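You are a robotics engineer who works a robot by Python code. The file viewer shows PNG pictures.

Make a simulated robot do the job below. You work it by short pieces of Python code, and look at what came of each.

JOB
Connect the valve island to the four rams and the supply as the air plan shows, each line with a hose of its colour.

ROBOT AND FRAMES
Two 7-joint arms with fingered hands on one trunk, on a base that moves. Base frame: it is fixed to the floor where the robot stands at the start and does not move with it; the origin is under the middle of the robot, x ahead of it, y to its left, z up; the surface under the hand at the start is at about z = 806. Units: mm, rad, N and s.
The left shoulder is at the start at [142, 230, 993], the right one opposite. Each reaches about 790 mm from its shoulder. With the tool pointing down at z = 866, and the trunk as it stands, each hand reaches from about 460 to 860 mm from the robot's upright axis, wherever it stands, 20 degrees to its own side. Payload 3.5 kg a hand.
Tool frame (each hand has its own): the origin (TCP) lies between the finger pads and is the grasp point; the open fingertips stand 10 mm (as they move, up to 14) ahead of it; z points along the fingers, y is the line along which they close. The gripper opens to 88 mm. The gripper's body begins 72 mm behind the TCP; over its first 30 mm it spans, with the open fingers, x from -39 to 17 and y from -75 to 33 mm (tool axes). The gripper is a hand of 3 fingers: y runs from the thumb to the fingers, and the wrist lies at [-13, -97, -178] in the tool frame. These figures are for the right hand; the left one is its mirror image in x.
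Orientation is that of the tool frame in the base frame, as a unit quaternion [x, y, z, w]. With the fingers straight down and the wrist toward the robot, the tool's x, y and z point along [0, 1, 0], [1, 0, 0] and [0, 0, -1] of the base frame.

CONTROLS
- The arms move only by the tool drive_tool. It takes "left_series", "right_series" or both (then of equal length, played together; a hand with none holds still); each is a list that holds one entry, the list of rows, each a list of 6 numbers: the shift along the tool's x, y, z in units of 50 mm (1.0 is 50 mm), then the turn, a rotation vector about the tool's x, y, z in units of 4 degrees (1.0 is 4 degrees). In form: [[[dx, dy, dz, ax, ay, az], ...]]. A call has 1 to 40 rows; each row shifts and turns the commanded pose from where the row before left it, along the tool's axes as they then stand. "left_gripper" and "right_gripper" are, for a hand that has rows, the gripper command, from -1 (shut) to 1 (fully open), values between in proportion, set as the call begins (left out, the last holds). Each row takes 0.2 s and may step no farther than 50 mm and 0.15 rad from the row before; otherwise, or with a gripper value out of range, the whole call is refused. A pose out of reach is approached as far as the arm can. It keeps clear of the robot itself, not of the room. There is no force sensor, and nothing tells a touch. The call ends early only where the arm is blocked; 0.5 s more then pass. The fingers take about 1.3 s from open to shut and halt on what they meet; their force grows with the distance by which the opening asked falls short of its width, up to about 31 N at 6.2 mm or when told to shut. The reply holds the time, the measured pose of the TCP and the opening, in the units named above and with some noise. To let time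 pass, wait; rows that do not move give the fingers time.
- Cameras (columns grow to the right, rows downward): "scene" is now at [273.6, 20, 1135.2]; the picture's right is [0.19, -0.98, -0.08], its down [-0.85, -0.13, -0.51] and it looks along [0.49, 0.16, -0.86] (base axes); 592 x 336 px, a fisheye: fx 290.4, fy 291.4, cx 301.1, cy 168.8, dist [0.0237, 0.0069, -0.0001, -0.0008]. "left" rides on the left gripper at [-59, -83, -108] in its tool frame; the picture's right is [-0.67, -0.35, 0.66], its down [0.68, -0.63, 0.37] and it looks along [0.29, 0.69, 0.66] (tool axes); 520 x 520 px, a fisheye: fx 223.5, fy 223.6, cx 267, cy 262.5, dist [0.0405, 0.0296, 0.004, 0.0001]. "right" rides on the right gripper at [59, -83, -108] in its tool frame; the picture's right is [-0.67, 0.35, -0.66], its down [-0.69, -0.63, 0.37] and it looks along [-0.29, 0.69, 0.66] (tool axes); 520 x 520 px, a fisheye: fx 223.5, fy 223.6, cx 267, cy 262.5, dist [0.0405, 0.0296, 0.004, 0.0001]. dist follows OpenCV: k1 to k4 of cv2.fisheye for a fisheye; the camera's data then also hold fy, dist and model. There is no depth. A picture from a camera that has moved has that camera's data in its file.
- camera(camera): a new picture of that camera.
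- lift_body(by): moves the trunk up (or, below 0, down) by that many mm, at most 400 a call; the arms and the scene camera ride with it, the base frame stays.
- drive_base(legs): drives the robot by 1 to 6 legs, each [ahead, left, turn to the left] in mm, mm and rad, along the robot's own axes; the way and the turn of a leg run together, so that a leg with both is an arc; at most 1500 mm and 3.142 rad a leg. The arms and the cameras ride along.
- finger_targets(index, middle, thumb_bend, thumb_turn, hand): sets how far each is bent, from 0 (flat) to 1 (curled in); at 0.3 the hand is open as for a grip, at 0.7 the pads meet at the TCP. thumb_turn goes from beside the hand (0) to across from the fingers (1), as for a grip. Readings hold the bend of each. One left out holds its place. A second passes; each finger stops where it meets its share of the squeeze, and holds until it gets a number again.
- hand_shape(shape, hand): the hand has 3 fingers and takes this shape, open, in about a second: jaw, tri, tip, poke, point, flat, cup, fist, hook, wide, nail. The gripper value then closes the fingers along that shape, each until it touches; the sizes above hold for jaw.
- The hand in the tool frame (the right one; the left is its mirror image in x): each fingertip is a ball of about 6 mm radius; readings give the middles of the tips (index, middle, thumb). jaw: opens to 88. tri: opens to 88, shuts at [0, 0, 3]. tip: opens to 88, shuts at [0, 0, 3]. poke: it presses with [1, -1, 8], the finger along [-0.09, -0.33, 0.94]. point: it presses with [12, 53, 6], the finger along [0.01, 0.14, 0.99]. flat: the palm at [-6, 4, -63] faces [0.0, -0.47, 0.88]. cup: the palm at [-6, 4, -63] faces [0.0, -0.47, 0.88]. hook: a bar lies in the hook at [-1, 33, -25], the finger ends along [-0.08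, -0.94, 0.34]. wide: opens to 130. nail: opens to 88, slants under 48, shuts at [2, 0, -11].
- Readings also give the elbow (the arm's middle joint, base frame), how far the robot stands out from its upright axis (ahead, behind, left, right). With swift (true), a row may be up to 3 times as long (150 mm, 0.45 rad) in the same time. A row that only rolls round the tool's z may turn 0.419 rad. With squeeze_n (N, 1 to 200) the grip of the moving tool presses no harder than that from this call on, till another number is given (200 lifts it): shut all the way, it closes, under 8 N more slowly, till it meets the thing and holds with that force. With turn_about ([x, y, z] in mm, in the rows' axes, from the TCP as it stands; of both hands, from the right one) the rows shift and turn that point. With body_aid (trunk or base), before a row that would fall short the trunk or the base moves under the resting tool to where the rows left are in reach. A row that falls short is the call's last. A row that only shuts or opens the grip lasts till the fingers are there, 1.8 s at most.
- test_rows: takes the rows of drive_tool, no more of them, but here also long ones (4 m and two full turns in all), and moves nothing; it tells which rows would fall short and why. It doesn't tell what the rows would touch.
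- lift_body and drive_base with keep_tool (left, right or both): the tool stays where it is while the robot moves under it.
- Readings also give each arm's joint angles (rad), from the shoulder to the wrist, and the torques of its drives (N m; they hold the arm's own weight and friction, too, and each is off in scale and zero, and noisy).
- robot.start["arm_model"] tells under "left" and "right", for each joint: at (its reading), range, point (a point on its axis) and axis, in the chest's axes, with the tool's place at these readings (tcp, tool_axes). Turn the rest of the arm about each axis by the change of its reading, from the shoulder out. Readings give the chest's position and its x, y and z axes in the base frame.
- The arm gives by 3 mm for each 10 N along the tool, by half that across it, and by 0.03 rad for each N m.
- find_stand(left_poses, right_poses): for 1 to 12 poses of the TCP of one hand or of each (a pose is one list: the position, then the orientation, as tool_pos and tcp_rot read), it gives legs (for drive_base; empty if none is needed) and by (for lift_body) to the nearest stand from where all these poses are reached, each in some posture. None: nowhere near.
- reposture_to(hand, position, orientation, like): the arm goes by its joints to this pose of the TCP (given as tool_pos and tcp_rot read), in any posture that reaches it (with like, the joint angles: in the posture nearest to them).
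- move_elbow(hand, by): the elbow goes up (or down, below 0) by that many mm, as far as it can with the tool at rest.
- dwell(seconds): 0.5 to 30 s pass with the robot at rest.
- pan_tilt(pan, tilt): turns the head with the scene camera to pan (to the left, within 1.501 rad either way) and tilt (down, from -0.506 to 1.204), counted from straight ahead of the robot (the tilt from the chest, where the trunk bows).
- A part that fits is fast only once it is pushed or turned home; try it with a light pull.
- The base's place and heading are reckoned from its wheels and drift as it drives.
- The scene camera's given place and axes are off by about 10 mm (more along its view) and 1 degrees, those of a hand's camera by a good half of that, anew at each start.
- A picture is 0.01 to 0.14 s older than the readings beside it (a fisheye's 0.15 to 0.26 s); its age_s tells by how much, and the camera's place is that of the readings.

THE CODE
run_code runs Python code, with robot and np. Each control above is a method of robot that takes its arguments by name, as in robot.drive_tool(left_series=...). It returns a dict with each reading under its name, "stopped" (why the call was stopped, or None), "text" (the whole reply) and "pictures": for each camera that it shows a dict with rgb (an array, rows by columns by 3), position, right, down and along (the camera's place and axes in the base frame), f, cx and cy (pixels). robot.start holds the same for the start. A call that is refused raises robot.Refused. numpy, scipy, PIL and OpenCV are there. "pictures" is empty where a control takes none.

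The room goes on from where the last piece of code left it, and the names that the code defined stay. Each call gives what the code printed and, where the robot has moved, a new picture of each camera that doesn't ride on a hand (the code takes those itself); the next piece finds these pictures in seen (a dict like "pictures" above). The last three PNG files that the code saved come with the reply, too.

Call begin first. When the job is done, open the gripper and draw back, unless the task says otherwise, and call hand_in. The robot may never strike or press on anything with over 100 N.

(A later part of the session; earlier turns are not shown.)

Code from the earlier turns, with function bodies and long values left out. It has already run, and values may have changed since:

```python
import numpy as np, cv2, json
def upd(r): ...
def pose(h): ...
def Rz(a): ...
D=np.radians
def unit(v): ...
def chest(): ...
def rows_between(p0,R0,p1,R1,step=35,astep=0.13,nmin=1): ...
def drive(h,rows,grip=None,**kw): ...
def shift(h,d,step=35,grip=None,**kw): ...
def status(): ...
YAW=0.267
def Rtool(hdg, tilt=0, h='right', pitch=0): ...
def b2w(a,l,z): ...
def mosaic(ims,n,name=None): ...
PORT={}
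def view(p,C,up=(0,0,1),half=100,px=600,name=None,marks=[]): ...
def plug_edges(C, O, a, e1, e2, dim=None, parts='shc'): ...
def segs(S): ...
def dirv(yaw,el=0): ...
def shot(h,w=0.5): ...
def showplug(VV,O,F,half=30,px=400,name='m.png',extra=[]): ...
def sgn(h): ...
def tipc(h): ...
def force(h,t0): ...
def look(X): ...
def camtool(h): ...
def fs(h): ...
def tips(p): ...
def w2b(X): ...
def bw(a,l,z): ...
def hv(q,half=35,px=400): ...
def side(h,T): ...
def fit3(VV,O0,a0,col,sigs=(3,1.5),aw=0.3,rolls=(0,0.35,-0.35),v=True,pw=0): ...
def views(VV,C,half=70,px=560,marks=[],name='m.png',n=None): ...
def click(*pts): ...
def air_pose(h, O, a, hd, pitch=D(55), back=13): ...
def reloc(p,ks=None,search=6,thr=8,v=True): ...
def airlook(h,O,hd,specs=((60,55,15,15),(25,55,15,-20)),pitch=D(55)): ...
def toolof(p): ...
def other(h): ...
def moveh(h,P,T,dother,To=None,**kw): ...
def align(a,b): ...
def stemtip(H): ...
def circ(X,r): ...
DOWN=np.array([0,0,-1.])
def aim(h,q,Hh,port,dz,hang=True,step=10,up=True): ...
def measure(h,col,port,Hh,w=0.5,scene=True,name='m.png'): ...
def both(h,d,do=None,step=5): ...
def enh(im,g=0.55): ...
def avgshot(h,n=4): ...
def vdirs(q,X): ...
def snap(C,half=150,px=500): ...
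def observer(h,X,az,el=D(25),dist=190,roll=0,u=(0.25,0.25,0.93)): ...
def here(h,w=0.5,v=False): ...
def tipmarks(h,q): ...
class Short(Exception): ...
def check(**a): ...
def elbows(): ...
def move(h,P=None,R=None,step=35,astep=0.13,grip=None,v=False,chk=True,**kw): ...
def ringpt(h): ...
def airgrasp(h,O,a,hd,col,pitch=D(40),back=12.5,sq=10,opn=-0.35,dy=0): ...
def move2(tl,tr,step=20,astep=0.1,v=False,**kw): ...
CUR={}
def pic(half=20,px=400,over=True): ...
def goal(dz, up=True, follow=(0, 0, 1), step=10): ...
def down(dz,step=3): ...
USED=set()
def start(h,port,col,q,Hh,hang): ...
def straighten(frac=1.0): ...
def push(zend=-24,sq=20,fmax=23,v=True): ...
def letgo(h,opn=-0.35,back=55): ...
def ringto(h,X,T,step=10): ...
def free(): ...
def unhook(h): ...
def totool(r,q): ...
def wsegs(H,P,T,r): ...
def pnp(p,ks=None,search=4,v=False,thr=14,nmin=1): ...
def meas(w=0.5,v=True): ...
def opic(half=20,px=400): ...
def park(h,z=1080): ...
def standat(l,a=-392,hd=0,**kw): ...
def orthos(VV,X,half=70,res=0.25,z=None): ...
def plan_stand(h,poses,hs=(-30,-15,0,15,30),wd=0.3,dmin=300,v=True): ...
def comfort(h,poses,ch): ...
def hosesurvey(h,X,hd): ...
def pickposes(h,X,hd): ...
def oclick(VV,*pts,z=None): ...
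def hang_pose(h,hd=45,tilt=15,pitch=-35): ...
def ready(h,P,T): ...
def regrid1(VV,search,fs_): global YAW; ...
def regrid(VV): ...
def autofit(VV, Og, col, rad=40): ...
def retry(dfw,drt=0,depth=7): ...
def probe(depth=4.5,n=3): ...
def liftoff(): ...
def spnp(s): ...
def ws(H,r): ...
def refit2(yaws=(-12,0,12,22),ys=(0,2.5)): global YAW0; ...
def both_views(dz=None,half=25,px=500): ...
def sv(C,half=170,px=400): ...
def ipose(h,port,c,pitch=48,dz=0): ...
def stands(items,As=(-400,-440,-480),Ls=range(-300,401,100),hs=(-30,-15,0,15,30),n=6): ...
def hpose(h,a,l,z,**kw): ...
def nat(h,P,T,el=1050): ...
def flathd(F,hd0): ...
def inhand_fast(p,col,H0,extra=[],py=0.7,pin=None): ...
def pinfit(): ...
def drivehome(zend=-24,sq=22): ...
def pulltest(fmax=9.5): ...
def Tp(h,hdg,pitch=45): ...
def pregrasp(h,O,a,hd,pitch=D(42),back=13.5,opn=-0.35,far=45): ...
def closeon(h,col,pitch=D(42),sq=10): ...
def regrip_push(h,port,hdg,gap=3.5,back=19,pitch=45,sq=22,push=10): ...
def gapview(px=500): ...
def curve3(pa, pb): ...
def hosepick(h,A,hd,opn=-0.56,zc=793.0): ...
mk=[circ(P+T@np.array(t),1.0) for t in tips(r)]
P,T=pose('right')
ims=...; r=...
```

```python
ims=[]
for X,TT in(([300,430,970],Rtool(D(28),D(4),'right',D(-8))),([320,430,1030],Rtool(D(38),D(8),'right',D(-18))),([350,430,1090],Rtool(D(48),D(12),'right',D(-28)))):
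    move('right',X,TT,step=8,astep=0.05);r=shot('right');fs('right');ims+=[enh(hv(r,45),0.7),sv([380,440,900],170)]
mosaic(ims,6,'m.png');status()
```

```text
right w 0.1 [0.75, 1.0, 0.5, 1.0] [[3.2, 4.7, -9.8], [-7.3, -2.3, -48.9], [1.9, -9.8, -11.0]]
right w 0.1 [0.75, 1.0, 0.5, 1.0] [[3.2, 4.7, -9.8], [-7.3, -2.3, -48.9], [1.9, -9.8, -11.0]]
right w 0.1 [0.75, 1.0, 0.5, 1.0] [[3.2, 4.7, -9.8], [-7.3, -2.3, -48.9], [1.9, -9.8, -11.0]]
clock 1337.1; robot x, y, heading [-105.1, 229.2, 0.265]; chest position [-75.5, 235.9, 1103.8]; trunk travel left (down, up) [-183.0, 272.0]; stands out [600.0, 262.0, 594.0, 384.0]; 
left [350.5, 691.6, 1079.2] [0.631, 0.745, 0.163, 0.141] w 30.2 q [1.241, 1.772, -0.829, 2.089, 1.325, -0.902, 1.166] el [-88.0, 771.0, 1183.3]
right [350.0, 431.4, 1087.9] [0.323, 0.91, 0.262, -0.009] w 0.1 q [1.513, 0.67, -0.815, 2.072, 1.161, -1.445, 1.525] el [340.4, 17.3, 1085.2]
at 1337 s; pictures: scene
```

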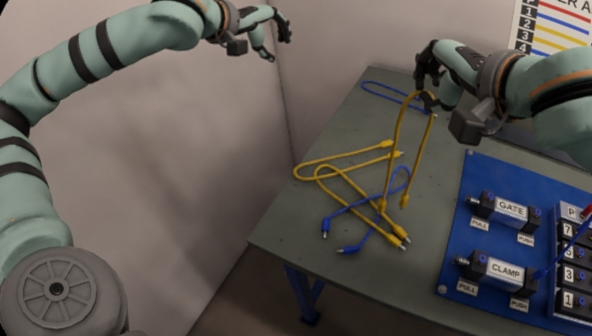

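```python
ringto('right',bw(90,350,1190),hang_pose('right',45),step=12)
r=shot('right');P,T=pose('right')
ims=[enh(view(r,P+T@[2,-3,-11],half=30,px=500),0.6),enh(view(r,P+[0,0,-130],half=150,px=500),0.7)]
mosaic(ims,2,'m.png')
C=stands([('left',[ipose('left','GL',165),ipose('left','GL',165,dz=80)]),('right',[hpose('right',175,195,1190),hpose('right',150,270,1105)])],As=(-400,-450,-500),Ls=(100,200,300,400),hs=(-15,0,15),n=5)
Po,To=observer('right',PORT['6']+[0,0,8],YAW+D(50),D(30),255)
C=stands([('left',[ipose('left','6',178),ipose('left','6',178,dz=250)]),('right',[(Po,To)])],As=(-420,-470,-520),Ls=(-200,-100,0,100),hs=(-15,0,15),n=5)
```

```text
(0.0, -450, 200, 0, [0, 0])
(0.0, -450, 300, 0, [0, 0])
(np.float64(0.008003661316194118), -400, 300, 0, [0.0, 0.01])
(np.float64(0.031067933099844208), -450, 100, 0, [0.01, 0.02])
(0.045, -450, 100, 15, [0, 0])
(np.float64(0.002096424521546106), -520, -200, 0, [0.0, 0.0])
(np.float64(0.03067839648172245), -520, -100, 0, [0.0, 0.03])
(np.float64(0.20963641614552753), -520, -200, 15, [0.0, 0.16])
(np.float64(0.24839685457225796), -470, -200, 0, [0.17, 0.08])
(np.float64(0.2643126966513297), -470, -100, 0, [0.05, 0.21])
at 1341 s; pictures: scene, m.png
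```

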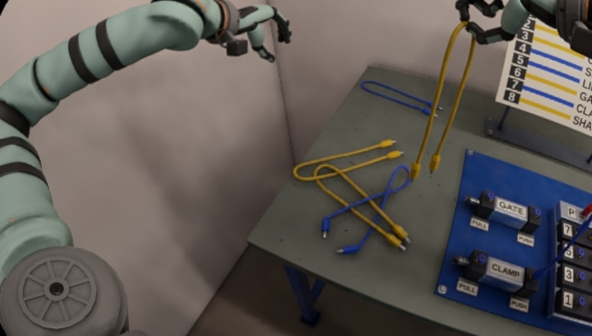

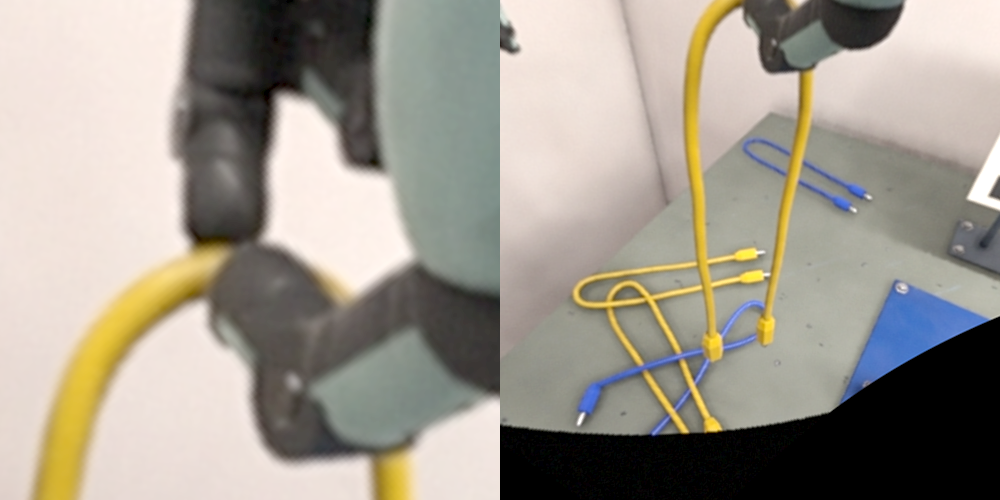

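```python
move('left',b2w(500,330,1050),Tp('left',-50,55))
standat(220,a=-455,hd=0)
ringto('right',bw(160,236,1192),hang_pose('right',18),step=12)
look(bw(140,200,950))
Og=bw(163,213,938);hd=YAW+D(-72)
P,T=air_pose('left',Og,DOWN,hd,D(45));ready('left',P+130*side('left',T)+[0,0,40]+60*dirv(YAW+2),T)
upd(robot.dwell(seconds=4))
VV=airlook('left',Og,hd,specs=((70,30,25,-12),(60,45,25,18)),pitch=D(45))
regrid(VV);VV=[pnp(k) for k in VV]
ims=views(VV,Og,half=70,px=600,name=None);mosaic([enh(i,0.7) for i in ims],2,'m.png');status()
```

```text
base [-112.1, 118.8, 0.263] want [-110.47, 124.17, 0.26]
regrid [0.  3.  3.8] 10 res 0.74
regrid [ 0.3  0.5 -0.6] 9 res 0.35
clock 1359.1; robot x, y, heading [-112.1, 119.0, 0.263]; chest position [-77.3, 128.2, 1102.4]; trunk travel left (down, up) [-183.0, 272.0]; stands out [650.0, 246.0, 304.0, 391.0]; 
left [485.3, 202.7, 977.4] [0.836, 0.395, 0.344, -0.164] w 30.2 q [1.642, 0.361, -1.141, 1.553, 1.044, -1.71, 0.812] el [211.0, 433.0, 1084.9]
right [489.3, 305.8, 1180.7] [0.413, 0.85, 0.326, 0.03] w 0.1 q [1.621, 0.698, -0.712, 1.672, 1.114, -1.293, 1.328] el [342.2, -86.4, 1121.2]
at 1359 s; pictures: scene, m.png
```

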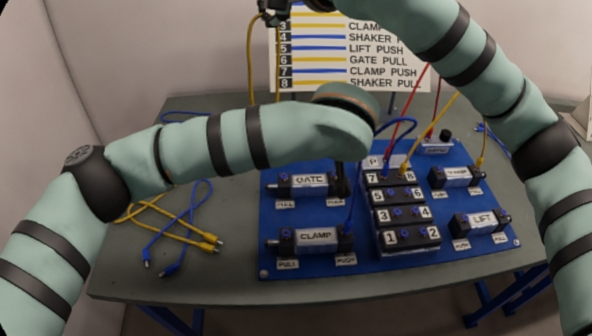

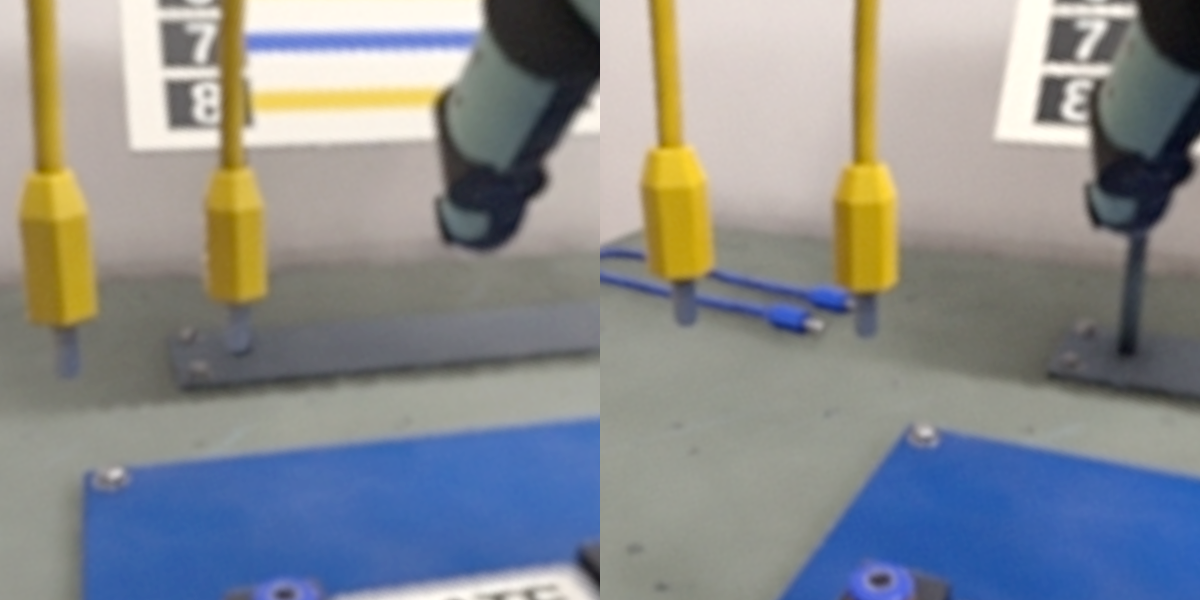

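```python
O=click((238,297),(867,287));O2=click((65,320),(682,276));print(w2b(O),w2b(O2))
O,F=fit3(VV,O,DOWN,'y',sigs=(1.5,),aw=1.0);print(w2b(O))
hd=flathd(F,YAW+D(-70))
P,T=pose('left');print('cam',w2b(P+T@camtool('left')[0]),(P+T@camtool('left')[0])[2])
ims=[enh(i,0.7) for i in showplug(VV,O,F,name=None)]+[sv(bw(80,80,960),160)]
mosaic(ims,3,'m.png')
```

```text
click [495.  294.1 935.9] [0.1 0.1]
click [464.3 327.  940.6] [0. 0.]
[174.2 221.9   0. ] [153.5 261.9   0. ]
fit3 [495.5 294.6 937.1] a [0.01, 0.0, -1.0] score 29.1
[174.8 222.2   0. ]
flat heading -97
cam [ -8.7 144.8   0. ] 1006.6841304793536
at 1360 s; pictures: scene, m.png
```

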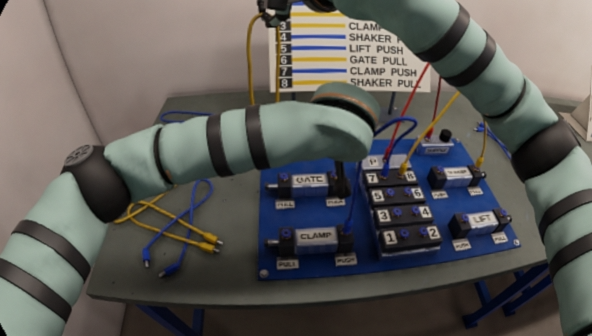

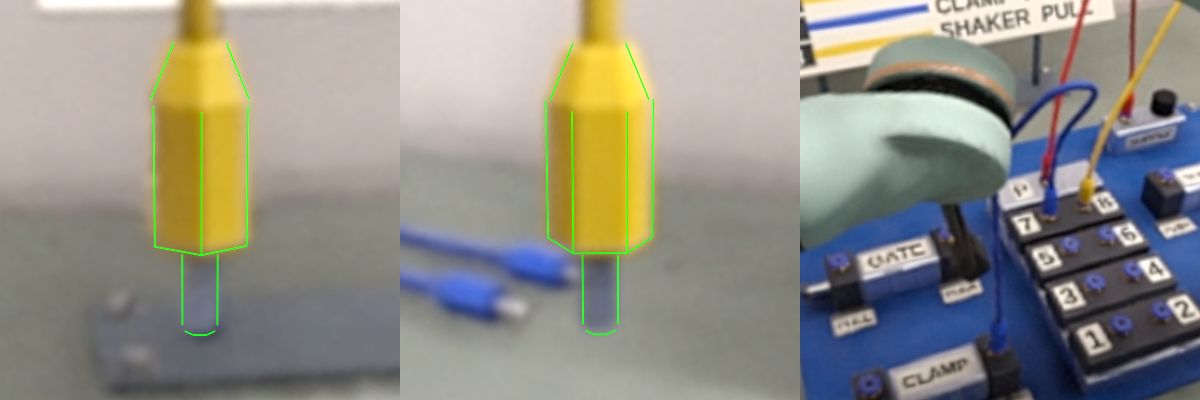

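```python
P,T=air_pose('left',O,DOWN,YAW+D(-70),D(45));move('left',P+75*side('left',T)+[0,0,25]+15*unit(T[:,1]*[1,1,0]),T)
def hangturn(h,O,ang,d=(0,0,0)):
    P,T=pose(h);c=np.array([O[0],O[1],P[2]]);move(h,c+Rz(ang)@(P-c)+np.array(d,float),Rz(ang)@T,step=8,astep=0.06)
hangturn('right',O,D(-24),bw(160,214,0)-O*[1,1,0])
upd(robot.dwell(seconds=5));Og=bw(160,214,937)
VV=airlook('left',Og,YAW+D(-78),specs=((70,35,25,-18),(45,35,25,12)),pitch=D(45));VV=[pnp(k) for k in VV]
O,F=fit3(VV,Og,DOWN,'y',sigs=(2.5,1.5),aw=1.0);print(w2b(O));hd=flathd(F,YAW+D(-70))
ims=[enh(i,0.7) for i in showplug(VV,O,F,half=55,name=None)]+[sv(bw(80,80,960),160)]
mosaic(ims,3,'m.png');status()
```

```text
fit3 [483.5 283.4 937.5] a [-0.0, -0.0, -1.0] score 27.7
[160.2 214.7   0. ]
flat heading -55
clock 1371.5; robot x, y, heading [-112.1, 119.1, 0.263]; chest position [-78.2, 130.2, 1103.6]; trunk travel left (down, up) [-183.0, 272.0]; stands out [639.0, 246.0, 325.0, 342.0]; 
left [469.4, 225.0, 977.1] [0.868, 0.317, 0.359, -0.129] w 30.2 q [1.588, 0.527, -1.131, 1.737, 1.037, -1.531, 0.63] el [194.5, 482.9, 1082.6]
right [483.4, 297.5, 1180.7] [0.581, 0.746, 0.309, 0.1] w 0.1 q [1.71, 0.585, -0.794, 1.719, 1.028, -1.88, 1.897] el [337.3, -44.8, 1136.6]
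at 1371 s; pictures: scene, m.png
```

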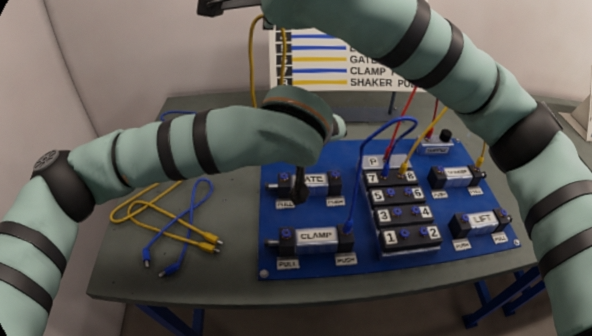

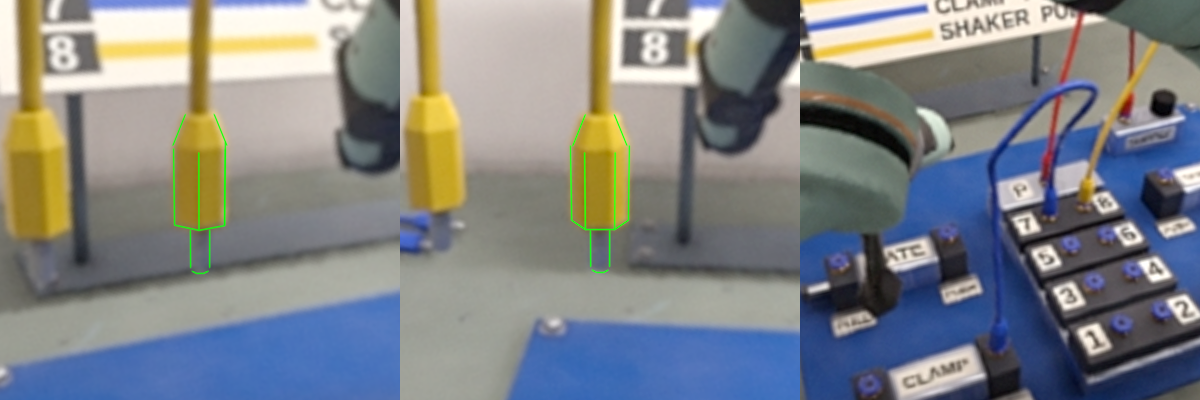

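```python
def drivehome(zend=-25,sq=22):
    c=CUR;h=c['h']
    down(c['zc']+12,step=4);c['zc']=-12;meas(v=False);lean=pinfit();print('F',force(h,c['t0']));im=[pic()]
    if lean>5:straighten();meas(v=False);pinfit();im=[pic()]
    drive(h,rows_between(*pose(h),pose(h)[0]+[0,0,-1],pose(h)[1]),-1,squeeze_n=sq)
    down((pose(h)[0][2]-c['z0'])-zend,step=5);print('home: z %.1f'%(pose(h)[0][2]-c['z0']),'F',force(h,c['t0']))
    shift(h,[0,0,4],step=10);c['zc']=zend+7;fs(h)
    return im+gapview(400)
ims=[pregrasp('left',O,F[0],YAW+D(-58),back=14.5)]
q,Hh=closeon('left','y');ims+=[enh(Hh['im'],0.7)]
YAW0=D(-3)
start('left','GL','y',q,Hh,'right')
shift('right',[0,0,-5])
meas(0.0)
goal(18,follow=(1,1,1),step=15);meas();ims+=[pic()]
CUR['far']=False
goal(4);meas();ims+=[pic()]
mosaic(ims,4,'m.png')
```

```text
grasp err [ 0.7 -0.3  0.2] n 3
left w 5.7 [0.65, 0.68, 0.67, 1.0] [[-7.5, 10.4, 4.3], [6.9, 8.7, 2.7], [-0.2, -10.3, 3.3]]
inhand along 10.5 up 0.9 y 0.1 pitch 60.9 yaw -1.5 roll -42 score 16.3 tip [-16.1  -0.6  24.6] w 4.4
t1379 n3 along 10.7 up 1.0 pitch 58 yaw -3 sc 17 | lean fw 10 rt -12 | tip fw 2.4 rt -4.2 z 65.5
t1381 n3 along 10.0 up 1.8 pitch 63 yaw -3 sc 22 | lean fw 4 rt -4 | tip fw 0.5 rt -1.2 z 18.6
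t1382 n1 along 10.3 up 1.7 pitch 66 yaw -3 sc 24 | lean fw 2 rt -2 | tip fw 1.2 rt -0.4 z 4.3
at 1382 s; pictures: scene, m.png
```

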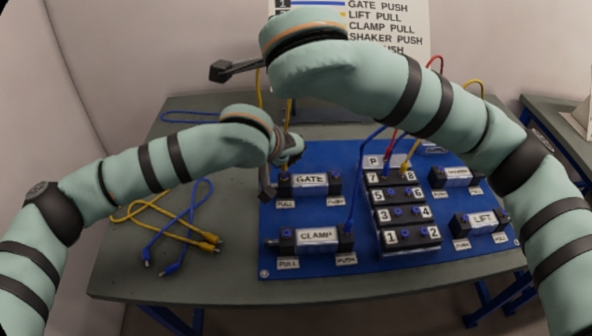

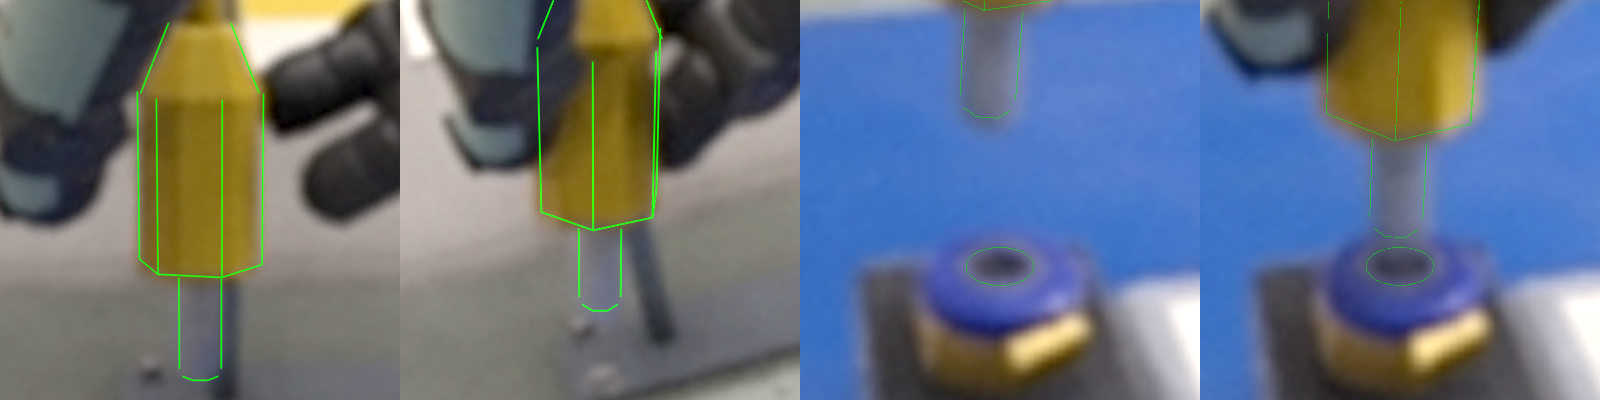

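```python
def yawscan(yaws=(4,-3,-9,-15),show=True):
    global YAW0
    c=CUR;y0=YAW0;R=[];ims=[];P,T=toolof(c['q']);X=PORT[c['port']]
    for yw in yaws:
        H0=dict(c['H']);x=H0['x'].copy();dy=D(yw)*15-x[4];x[4]+=dy;x[3]+=1.3*dy;H0['x']=x;YAW0=D(yw)
        Hn=inhand_fast(c['q'],c['col'],H0,[],0.7);e=P+T@stemtip(Hn)-X;a=T@Hn['F'][0];x=Hn['x']
        print('yaw %.0f pitch %.0f up %.1f y %.1f sc %.1f | lean fw %.0f rt %.0f | tip fw %.1f rt %.1f z %.1f'%(np.degrees(x[4]/15),np.degrees(x[3]/15),x[1],x[2],Hn['sc'],np.degrees(a@c['fw']),np.degrees(a@c['rt']),e@c['fw'],e@c['rt'],e[2]));R.append(Hn)
        if show:
            Ow=P+T@Hn['O'];Fw=[T@f for f in Hn['F']];k=c['q'];C=Ow+4*Fw[0]
            a_=enh(view(k,C,half=17,px=400),0.6);b=view(k,C,half=17,px=400,marks=segs(plug_edges(k['position'],Ow,*Fw)));m=(b[...,1]>200)&(b[...,0]<60);a_[m]=(0.5*a_[m]+[0,127,0]).astype(np.uint8);ims.append(a_)
    YAW0=y0
    if show:mosaic(ims,len(ims),'m.png')
    return R
R_=yawscan()
```

```text
yaw 4 pitch 75 up 1.8 y 0.2 sc 24.0 | lean fw 13 rt -3 | tip fw 6.0 rt -0.6 z 4.6
yaw -3 pitch 66 up 1.7 y 0.3 sc 24.0 | lean fw 2 rt -2 | tip fw 1.4 rt -0.2 z 4.2
yaw -9 pitch 61 up 1.9 y 0.3 sc 23.9 | lean fw -6 rt -2 | tip fw -2.4 rt -0.4 z 4.3
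yaw -15 pitch 54 up 2.1 y 0.2 sc 23.4 | lean fw -14 rt -3 | tip fw -6.5 rt -0.5 z 4.7
at 1382 s; pictures: m.png
```

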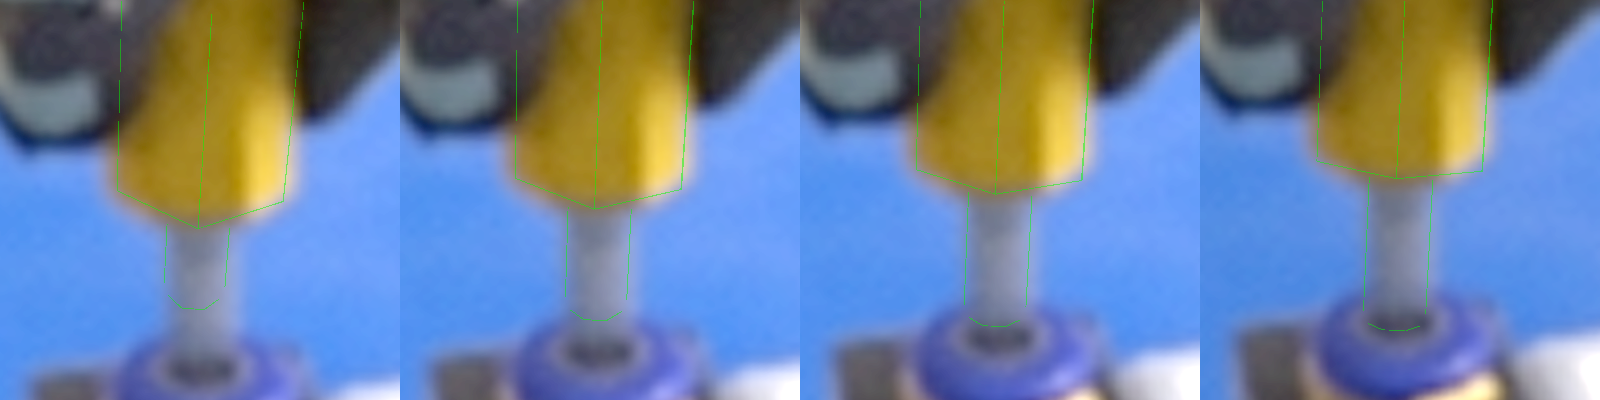

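```python
YAW0=D(-8);CUR['H']=R_[2];meas(0)
goal(4);meas();ims=probe(n=1)
pinfit();mosaic(ims,3,'m.png')
```

```text
t1382 n1 along 10.7 up 1.7 pitch 61 yaw -8 sc 24 | lean fw -5 rt -2 | tip fw -1.8 rt -0.5 z 4.0
t1384 n1 along 10.6 up 1.9 pitch 61 yaw -8 sc 25 | lean fw -1 rt 0 | tip fw -0.1 rt 0.9 z 3.6
t1386 n1 along 11.1 up 0.9 pitch 63 yaw -8 sc 24 | lean fw 1 rt -1 | tip fw 0.5 rt -1.1 z -2.8
probe: hand z -3.8 F [ 0.9 -1.  -4.6]
pin: along 11.2 up 1.0 y 0.4 pitch 61 yaw -7 sc 24 | lean fw 1 rt 1 | face z 12.2
at 1386 s; pictures: scene, m.png
```

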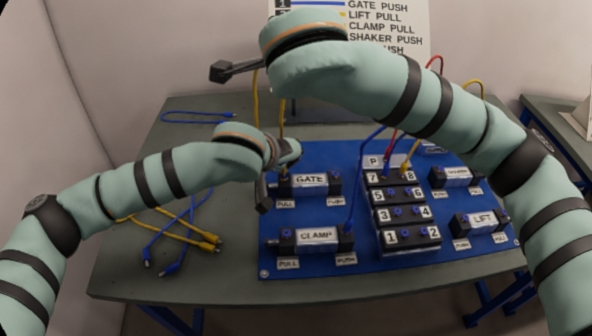

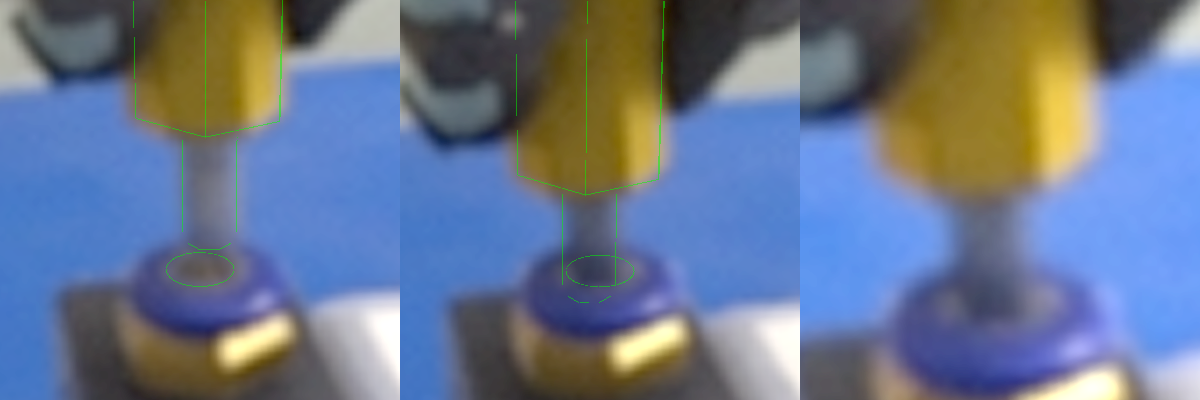

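```python
def stage1():
    c=CUR;h=c['h'];down(c['zc']+12,step=4);c['zc']=-12;meas(v=False);lean=pinfit();print('hz %.1f F'%(pose(h)[0][2]-c['z0']),force(h,c['t0']))
    return [pic(),pic(over=False)],lean
def stage2(zend=-25,sq=22):
    c=CUR;h=c['h']
    drive(h,rows_between(*pose(h),pose(h)[0]+[0,0,-1],pose(h)[1]),-1,squeeze_n=sq)
    down((pose(h)[0][2]-c['z0'])-zend,step=5);print('home: z %.1f'%(pose(h)[0][2]-c['z0']),'F',force(h,c['t0']))
    shift(h,[0,0,4],step=10);c['zc']=zend+7;fs(h)
    return gapview(400)
shift('left',0.8*CUR['rt'])
ims,lean=stage1();mosaic(ims,2,'m.png')
```

```text
pin: along 9.4 up 1.6 y -0.4 pitch 63 yaw -10 sc 23 | lean fw -0 rt -2 | face z 7.8
hz -9.3 F [-0.2  0.5 -9.1]
at 1388 s; pictures: scene, m.png
```

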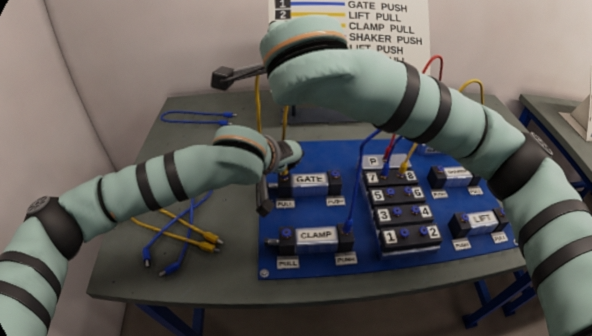

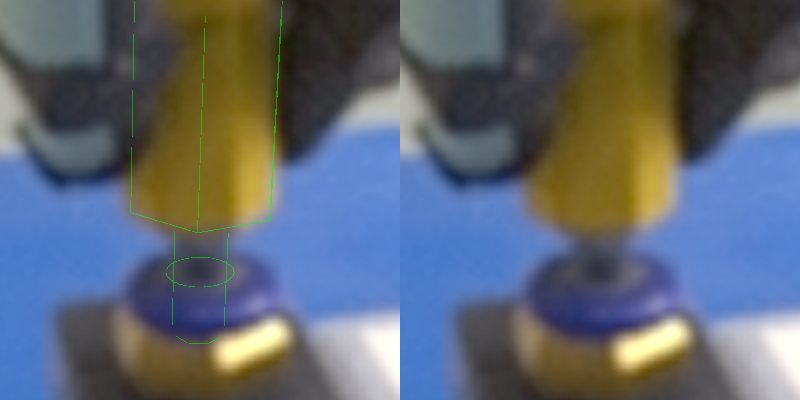

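```python
ims=stage2(-25);_=pulltest(10);ims+=gapview(400);fs('left');mosaic(ims,2,'m.png')
```

```text
home: z -17.6 F [  0.9  -3.8 -26.6]
left w 3.1 [0.66, 0.7, 0.68, 1.0] [[-10.1, 8.8, 4.4], [5.1, 5.9, 2.3], [1.5, -8.4, 2.1]]
 pull z -15.9 Fz -13.5; pull z -15.4 Fz -8.4; pull z -16.6 Fz -4.8; pull z -16.2 Fz 2.2; pull z -14.5 Fz 8.6; pull z -14.2 Fz 12.9;pin: along 11.4 up 3.1 y -0.7 pitch 68 yaw -10 sc 20 | lean fw 3 rt -6 | face z 1.3
left w 0.0 [0.62, 0.71, 0.69, 1.0] [[-7.7, 11.0, 4.5], [6.0, 4.2, 1.4], [0.1, -8.4, 2.3]]
at 1397 s; pictures: scene, m.png
```

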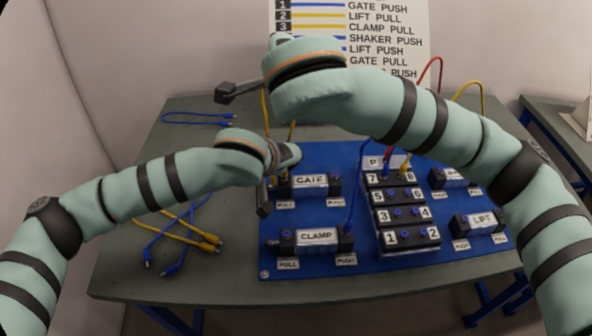

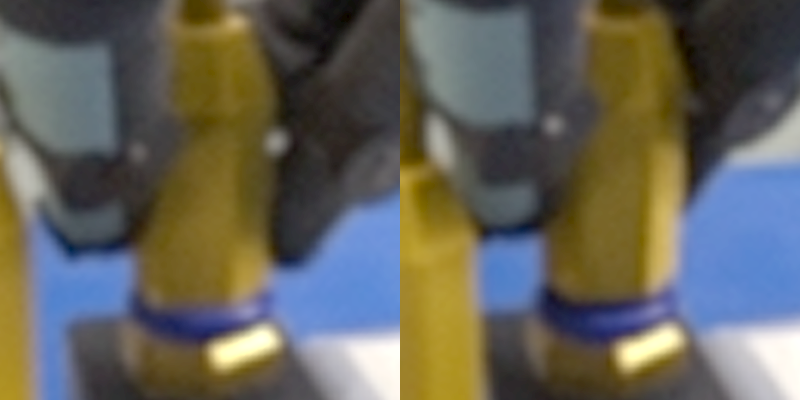

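```python
def release(h,back=50,up=40,extra=(0,0,0)):
    drive(h,[[0]*6],-0.3,squeeze_n=10);P,T=pose(h);sv_=side(h,T)
    move(h,P+22*sv_+[0,0,6],T,step=10);move(h,P+back*sv_+[0,0,up]+np.array(extra,float),T,step=15)
release('left',back=40,up=30,extra=25*dirv(YAW+np.pi));USED.add('GL')
print(w2b(ringpt('right')),ringpt('right')[2])
move('left',bw(50,215,925),Tp('left',-62),step=20)
ringto('right',bw(158,282,1103),pose('right')[1],step=8)
upd(robot.dwell(seconds=7));Og=bw(155,305,853)
VV=airlook('left',Og,YAW+D(-75),specs=((80,35,35,10),(60,35,35,-22)),pitch=D(45));VV=[pnp(k) for k in VV]
O,F=autofit(VV,Og,'y',24);print(w2b(O));hd=flathd(F,YAW+D(-80))
ims=[enh(i,0.7) for i in showplug(VV,O,F,half=45,px=500,name=None)]
mosaic(ims,3,'m.png');status()
```

```text
[147.1 224.    0. ] 1103.387190012793
coarse [474.  360.9 845. ] 2.44
fit3 [472.6 361.1 845.4] a [0.01, 0.01, -1.0] score 31.9
[170.8 292.5   0. ]
flat heading -72
clock 1415.3; robot x, y, heading [-112.1, 119.1, 0.263]; chest position [-79.3, 131.8, 1104.5]; trunk travel left (down, up) [-183.0, 272.0]; stands out [645.0, 246.0, 499.0, 312.0]; 
left [396.2, 326.4, 904.6] [0.921, 0.069, 0.383, -0.03] w 30.9 q [1.424, 1.105, -1.335, 2.049, 1.023, -0.6, -0.169] el [85.3, 621.2, 1097.3]
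right [474.2, 352.7, 1091.0] [0.58, 0.746, 0.31, 0.102] w 0.1 q [1.611, 0.426, -0.941, 1.648, 0.789, -1.799, 1.991] el [329.5, -5.0, 1086.3]
at 1415 s; pictures: scene, m.png
```

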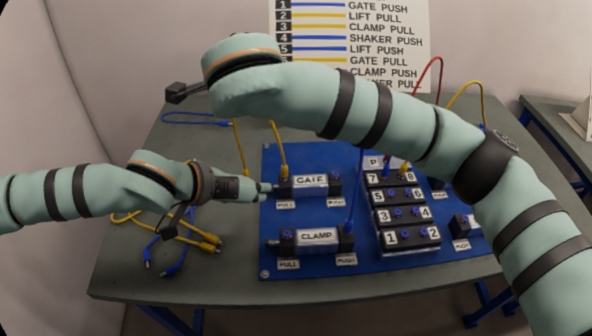

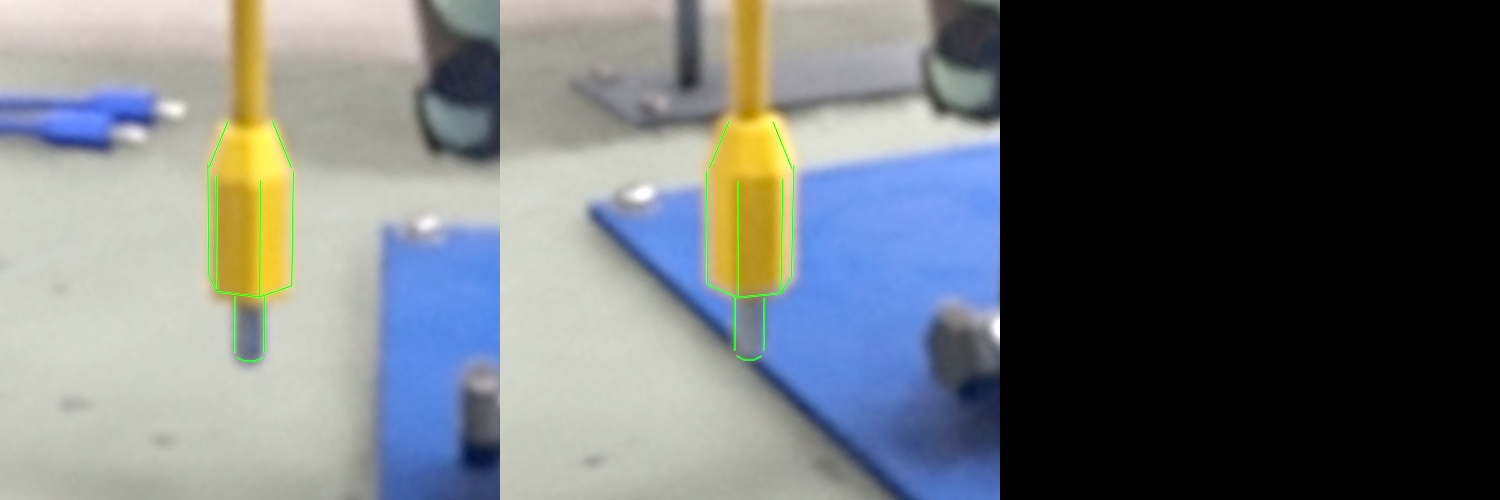

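```python
q=shot('left');r=shot('right',0);s=shot('scene',0)
ims=views([q,r,s],bw(90,20,980),half=170,px=600,name=None);mosaic([enh(i,0.7) for i in ims],3,'m.png')
```

```text
at 1416 s; pictures: scene, m.png
```

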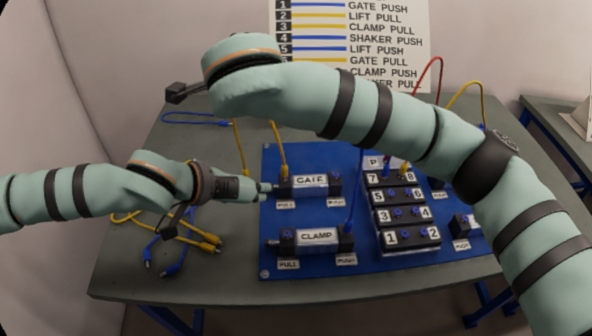

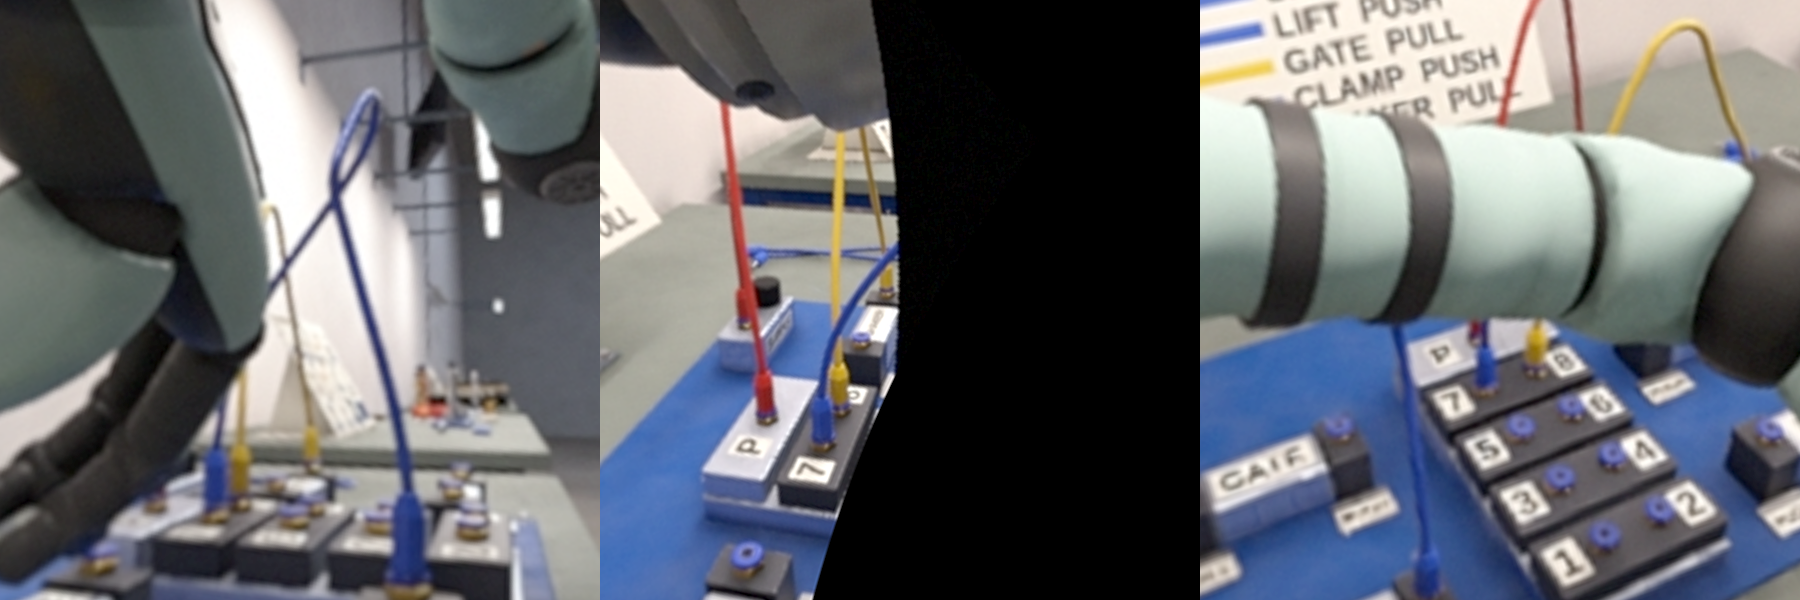

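```python
ims=[pregrasp('left',O,F[0],YAW+D(-72),back=14.5)]
def unhook(h,low=15):
    shift(h,[0,0,-low],step=10);drive(h,[[0]*6],0.8);P,T=pose(h);move(h,P-30*T[:,2],T,step=8);move(h,P-65*T[:,2]+[0,0,10],T,step=14)
mosaic(ims,1,'m.png');status()
```

```text
grasp err [-0.7  0.5  0.3] n 0
clock 1420.7; robot x, y, heading [-112.1, 119.1, 0.263]; chest position [-79.0, 131.7, 1104.1]; trunk travel left (down, up) [-183.0, 272.0]; stands out [646.0, 246.0, 448.0, 313.0]; 
left [470.0, 360.4, 862.1] [0.872, 0.263, 0.396, -0.118] w 28.9 q [1.262, 0.85, -1.199, 1.798, 0.648, -0.956, 0.309] el [118.7, 584.8, 1027.2]
right [474.3, 352.5, 1091.0] [0.58, 0.746, 0.31, 0.101] w 0.1 q [1.613, 0.426, -0.941, 1.649, 0.789, -1.801, 1.991] el [329.5, -5.0, 1086.3]
at 1421 s; pictures: scene, m.png
```

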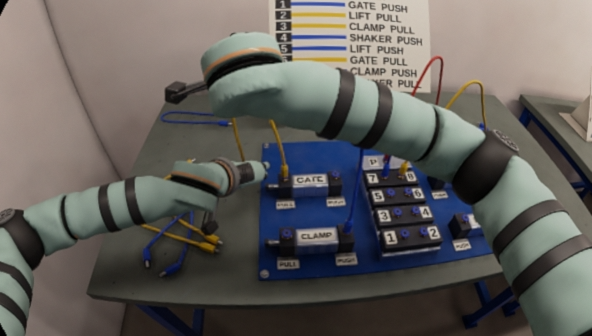

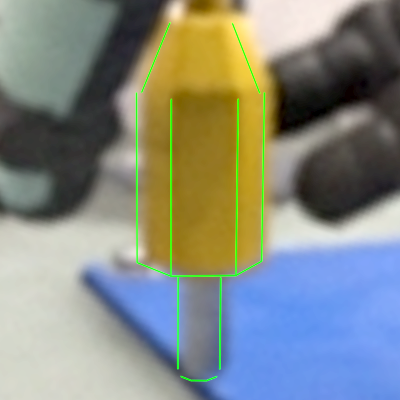

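```python
q,Hh=closeon('left','y');ims=[enh(Hh['im'],0.7)]
start('left','6','y',q,Hh,None);YAW0=D(-4)
unhook('right',low=5)
ims+=[sv(bw(150,230,1000),200)]
P,T=pose('right');print(w2b(P),P[2])
move('right',bw(20,60,1190),Rtool(YAW+D(10),D(10),'right',D(-25)),step=45)
move('right',bw(-20,-60,1170),Rtool(YAW+D(35),D(20),'right',D(-25)),step=45,grip=-1)
ims+=[sv(bw(150,230,1000),200)]
mosaic(ims,3,'m.png');fs('left')
```

```text
left w 7.2 [0.65, 0.7, 0.65, 1.0] [[-6.9, 10.7, 3.4], [6.8, 4.9, 3.1], [0.4, -11.1, 2.4]]
inhand along 9.8 up 3.0 y 0.1 pitch 57.1 yaw -2.4 roll -44 score 23.5 tip [-18.6   0.1  21.2] w 5.5
[132.4 270.7   0. ] 1144.6
left w 0.0 [0.7, 0.72, 0.7, 1.0] [[-6.3, 3.7, 4.0], [7.1, 0.2, 2.8], [-0.4, -2.0, 1.9]]
at 1433 s; pictures: scene, m.png
```

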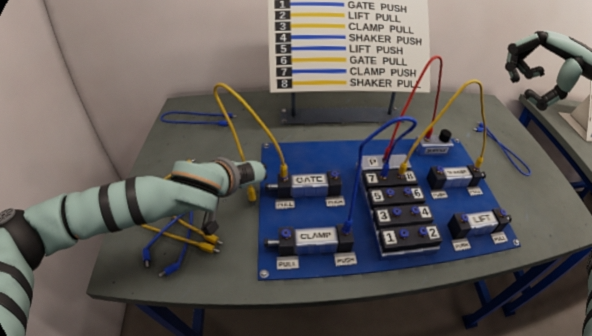

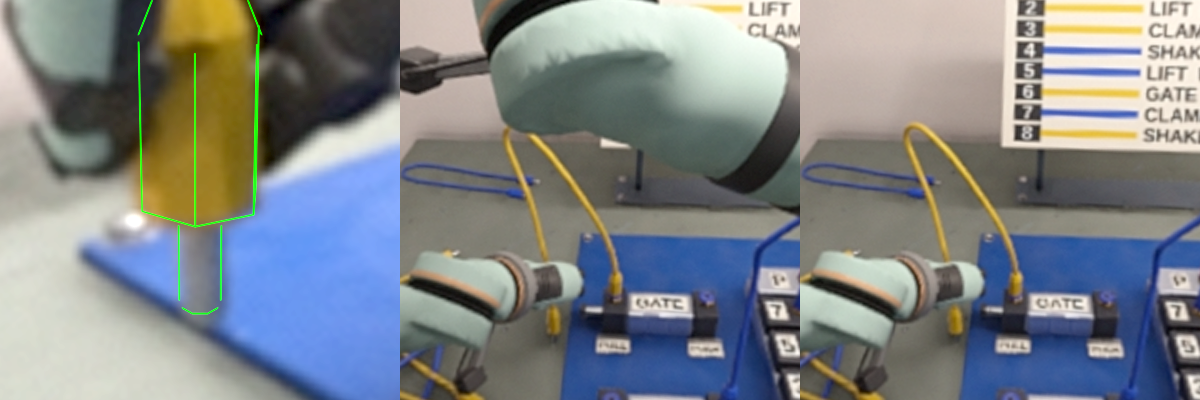

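```python
drive('left',[[0]*6],-0.1,squeeze_n=10);P,T=pose('left');sv_=side('left',T)
move('left',P+45*sv_+[0,0,5],T,step=8)
Og=bw(168,298,817)
VV=airlook('left',Og+[0,0,20],YAW+D(-85),specs=((75,30,25,12),(60,30,25,-25)),pitch=D(45));VV=[pnp(k) for k in VV]
ims=views(VV,Og+[0,0,10],half=45,px=600,name=None);mosaic([enh(i,0.7) for i in ims],2,'m.png');status()
```

```text
clock 1440.2; robot x, y, heading [-112.1, 119.1, 0.263]; chest position [-79.1, 129.4, 1104.3]; trunk travel left (down, up) [-183.0, 272.0]; stands out [578.0, 246.0, 500.0, 556.0]; 
left [406.2, 342.1, 877.0] [0.924, -0.035, 0.381, 0.014] w 37.8 q [1.574, 1.124, -1.616, 1.868, 1.88, -0.246, -1.286] el [92.1, 618.0, 1124.9]
right [385.1, -29.5, 1169.4] [0.289, 0.916, 0.264, -0.086] w 0.0 q [0.834, 1.063, 0.461, 1.99, 2.382, -1.918, 0.89] el [245.9, -279.0, 1018.0]
at 1440 s; pictures: scene, m.png
```

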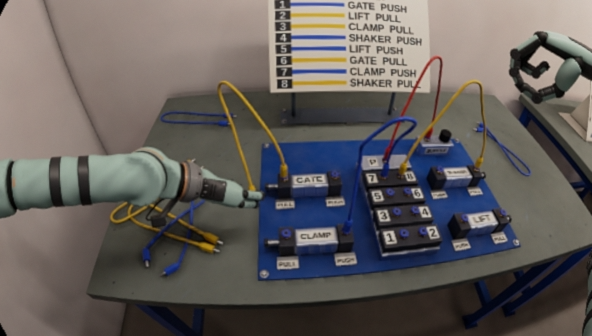

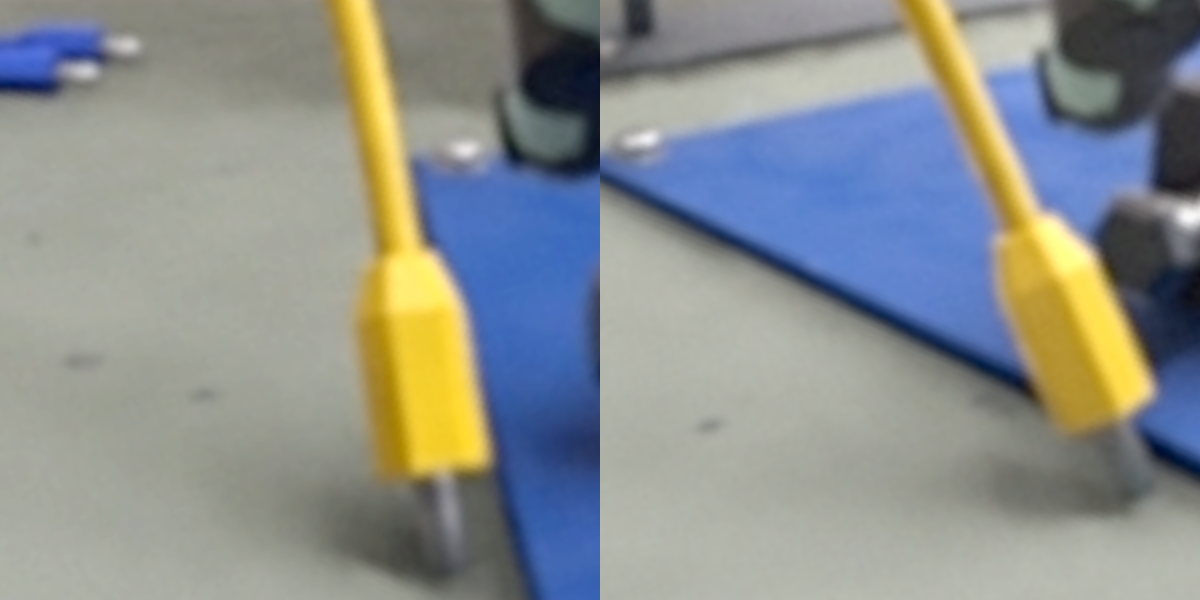

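```python
Of=click((436,470),(1108,412));Ot=click((402,254),(1022,226));a=unit(Of-Ot);print(a,np.linalg.norm(Of-Ot))
O,F=fit3(VV,Of,a,'y',sigs=(1.2,),aw=0.3);print(w2b(O),O[2],Rz(-YAW)@F[0])
ims=[enh(i,0.7) for i in showplug(VV,O,F,half=28,px=500,name=None)];mosaic(ims,2,'m.png')
def flat_y(F,hd0):
    # headings of the flats' normals
    C=[np.cos(D(30+60*k))*F[1]+np.sin(D(30+60*k))*F[2] for k in range(6)]
    C.sort(key=lambda y:-unit(y*[1,1,0])@dirv(hd0));return C[:2]
def pose_y(h,O,a,y,pitch,back,deep=0):
    a=unit(a);y=unit(y-(y@a)*a);s=sgn(h);at=np.array([s*np.cos(pitch),0,np.sin(pitch)]);yt=np.array([0,1.,0]);up=np.array([s*np.sin(pitch),0,-np.cos(pitch)])
    T=np.stack([a,y,np.cross(a,y)],1)@np.stack([at,yt,np.cross(at,yt)],1).T
    return O-back*a-T@(tipc(h)+deep*up),T
for y in flat_y(F,YAW+D(-90)):
    P,T=pose_y('left',O,F[0],y,D(42),14);print('hd %.0f'%np.degrees(np.arctan2(y[1],y[0])-YAW),'yz %.2f'%y[2],comfort('left',[(P,T)],chest())[0])
    for nm_,t in(('cam',camtool('left')[0]),('wrist',[13,-97,-178]),('idx',[-7,20,3]),('mid',[7,20,3]),('thumb',[0,-20,3]),('kn1',[-10,45,-45]),('kn2',[12,45,-45])):
        X=P+T@np.array(t);print('  ',nm_,w2b(X)[:2],'%.0f'%X[2])
print(tipc('left'))
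```

```text
click [447.9 340.9 812.2] [0.3 0.3]
click [461.6 348.9 838.2] [0.3 0.3]
[-0.4 -0.3 -0.9] 30.500245267133845
fit3 [448.1 341.1 812.4] a [-0.36, -0.27, -0.89] score 32.7
[141.8 279.9   0. ] 812.4294060861143 [-0.4 -0.2 -0.9]
hd -104 yz 0.28 0.3805388591459128
   cam [ 72.8 410.5] 864
   wrist [114.3 434.1] 959
   idx [136.9 264.1] 827
   mid [149.5 262.7] 833
   thumb [152.3 300.7] 819
   kn1 [110.7 257.6] 874
   kn2 [130.5 255.6] 884
hd -49 yz -0.17 0
   cam [ 21.6 276.2] 913
   wrist [ 59.8 294. ] 1010
   idx [155.5 263.5] 819
   mid [165.8 271.2] 824
   thumb [134.8 297.1] 828
   kn1 [160.2 225.3] 857
   kn2 [176.5 237.5] 865
[-0.   0.   2.8]
at 1440 s; pictures: m.png
```

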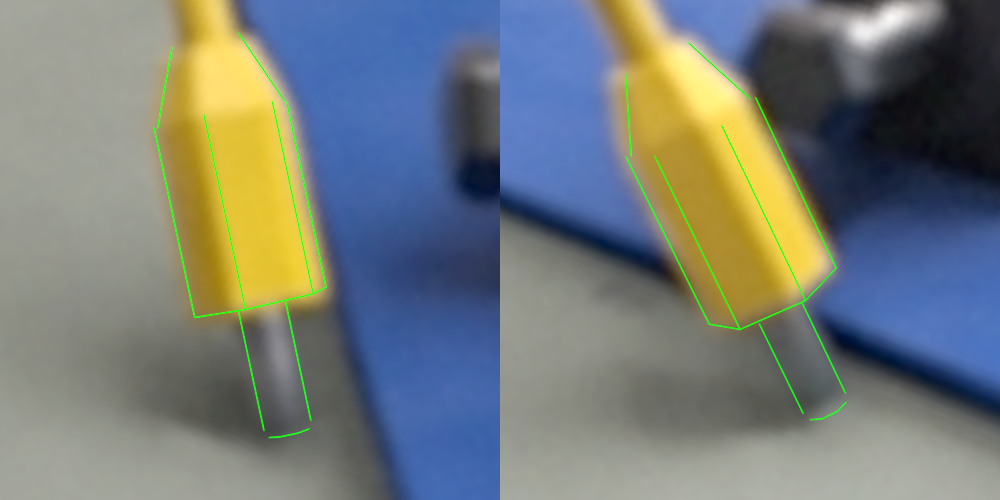

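```python
move('left',bw(75,365,935),Tp('left',-55));q1=pnp(shot('left'))
move('left',bw(105,400,935),Tp('left',-85));q2=pnp(shot('left'))
s=shot('scene',0)
VV=[q1,q2];ims=views(VV,bw(180,300,930),half=130,px=700,name=None);mosaic([enh(i,0.7) for i in ims],2,'m.png');status()
```

```text
clock 1445.3; robot x, y, heading [-112.1, 119.1, 0.263]; chest position [-78.7, 131.1, 1101.5]; trunk travel left (down, up) [-183.0, 272.0]; stands out [578.0, 246.0, 560.0, 557.0]; 
left [379.9, 446.7, 935.3] [0.91, 0.168, 0.373, -0.072] w 37.8 q [1.433, 1.433, -1.335, 2.105, 1.157, -0.522, -0.225] el [8.6, 658.2, 1138.3]
right [384.9, -29.2, 1169.4] [0.29, 0.916, 0.263, -0.086] w 0.0 q [0.841, 1.072, 0.459, 1.986, 2.388, -1.916, 0.894] el [251.8, -282.3, 1015.3]
at 1445 s; pictures: scene, m.png
```

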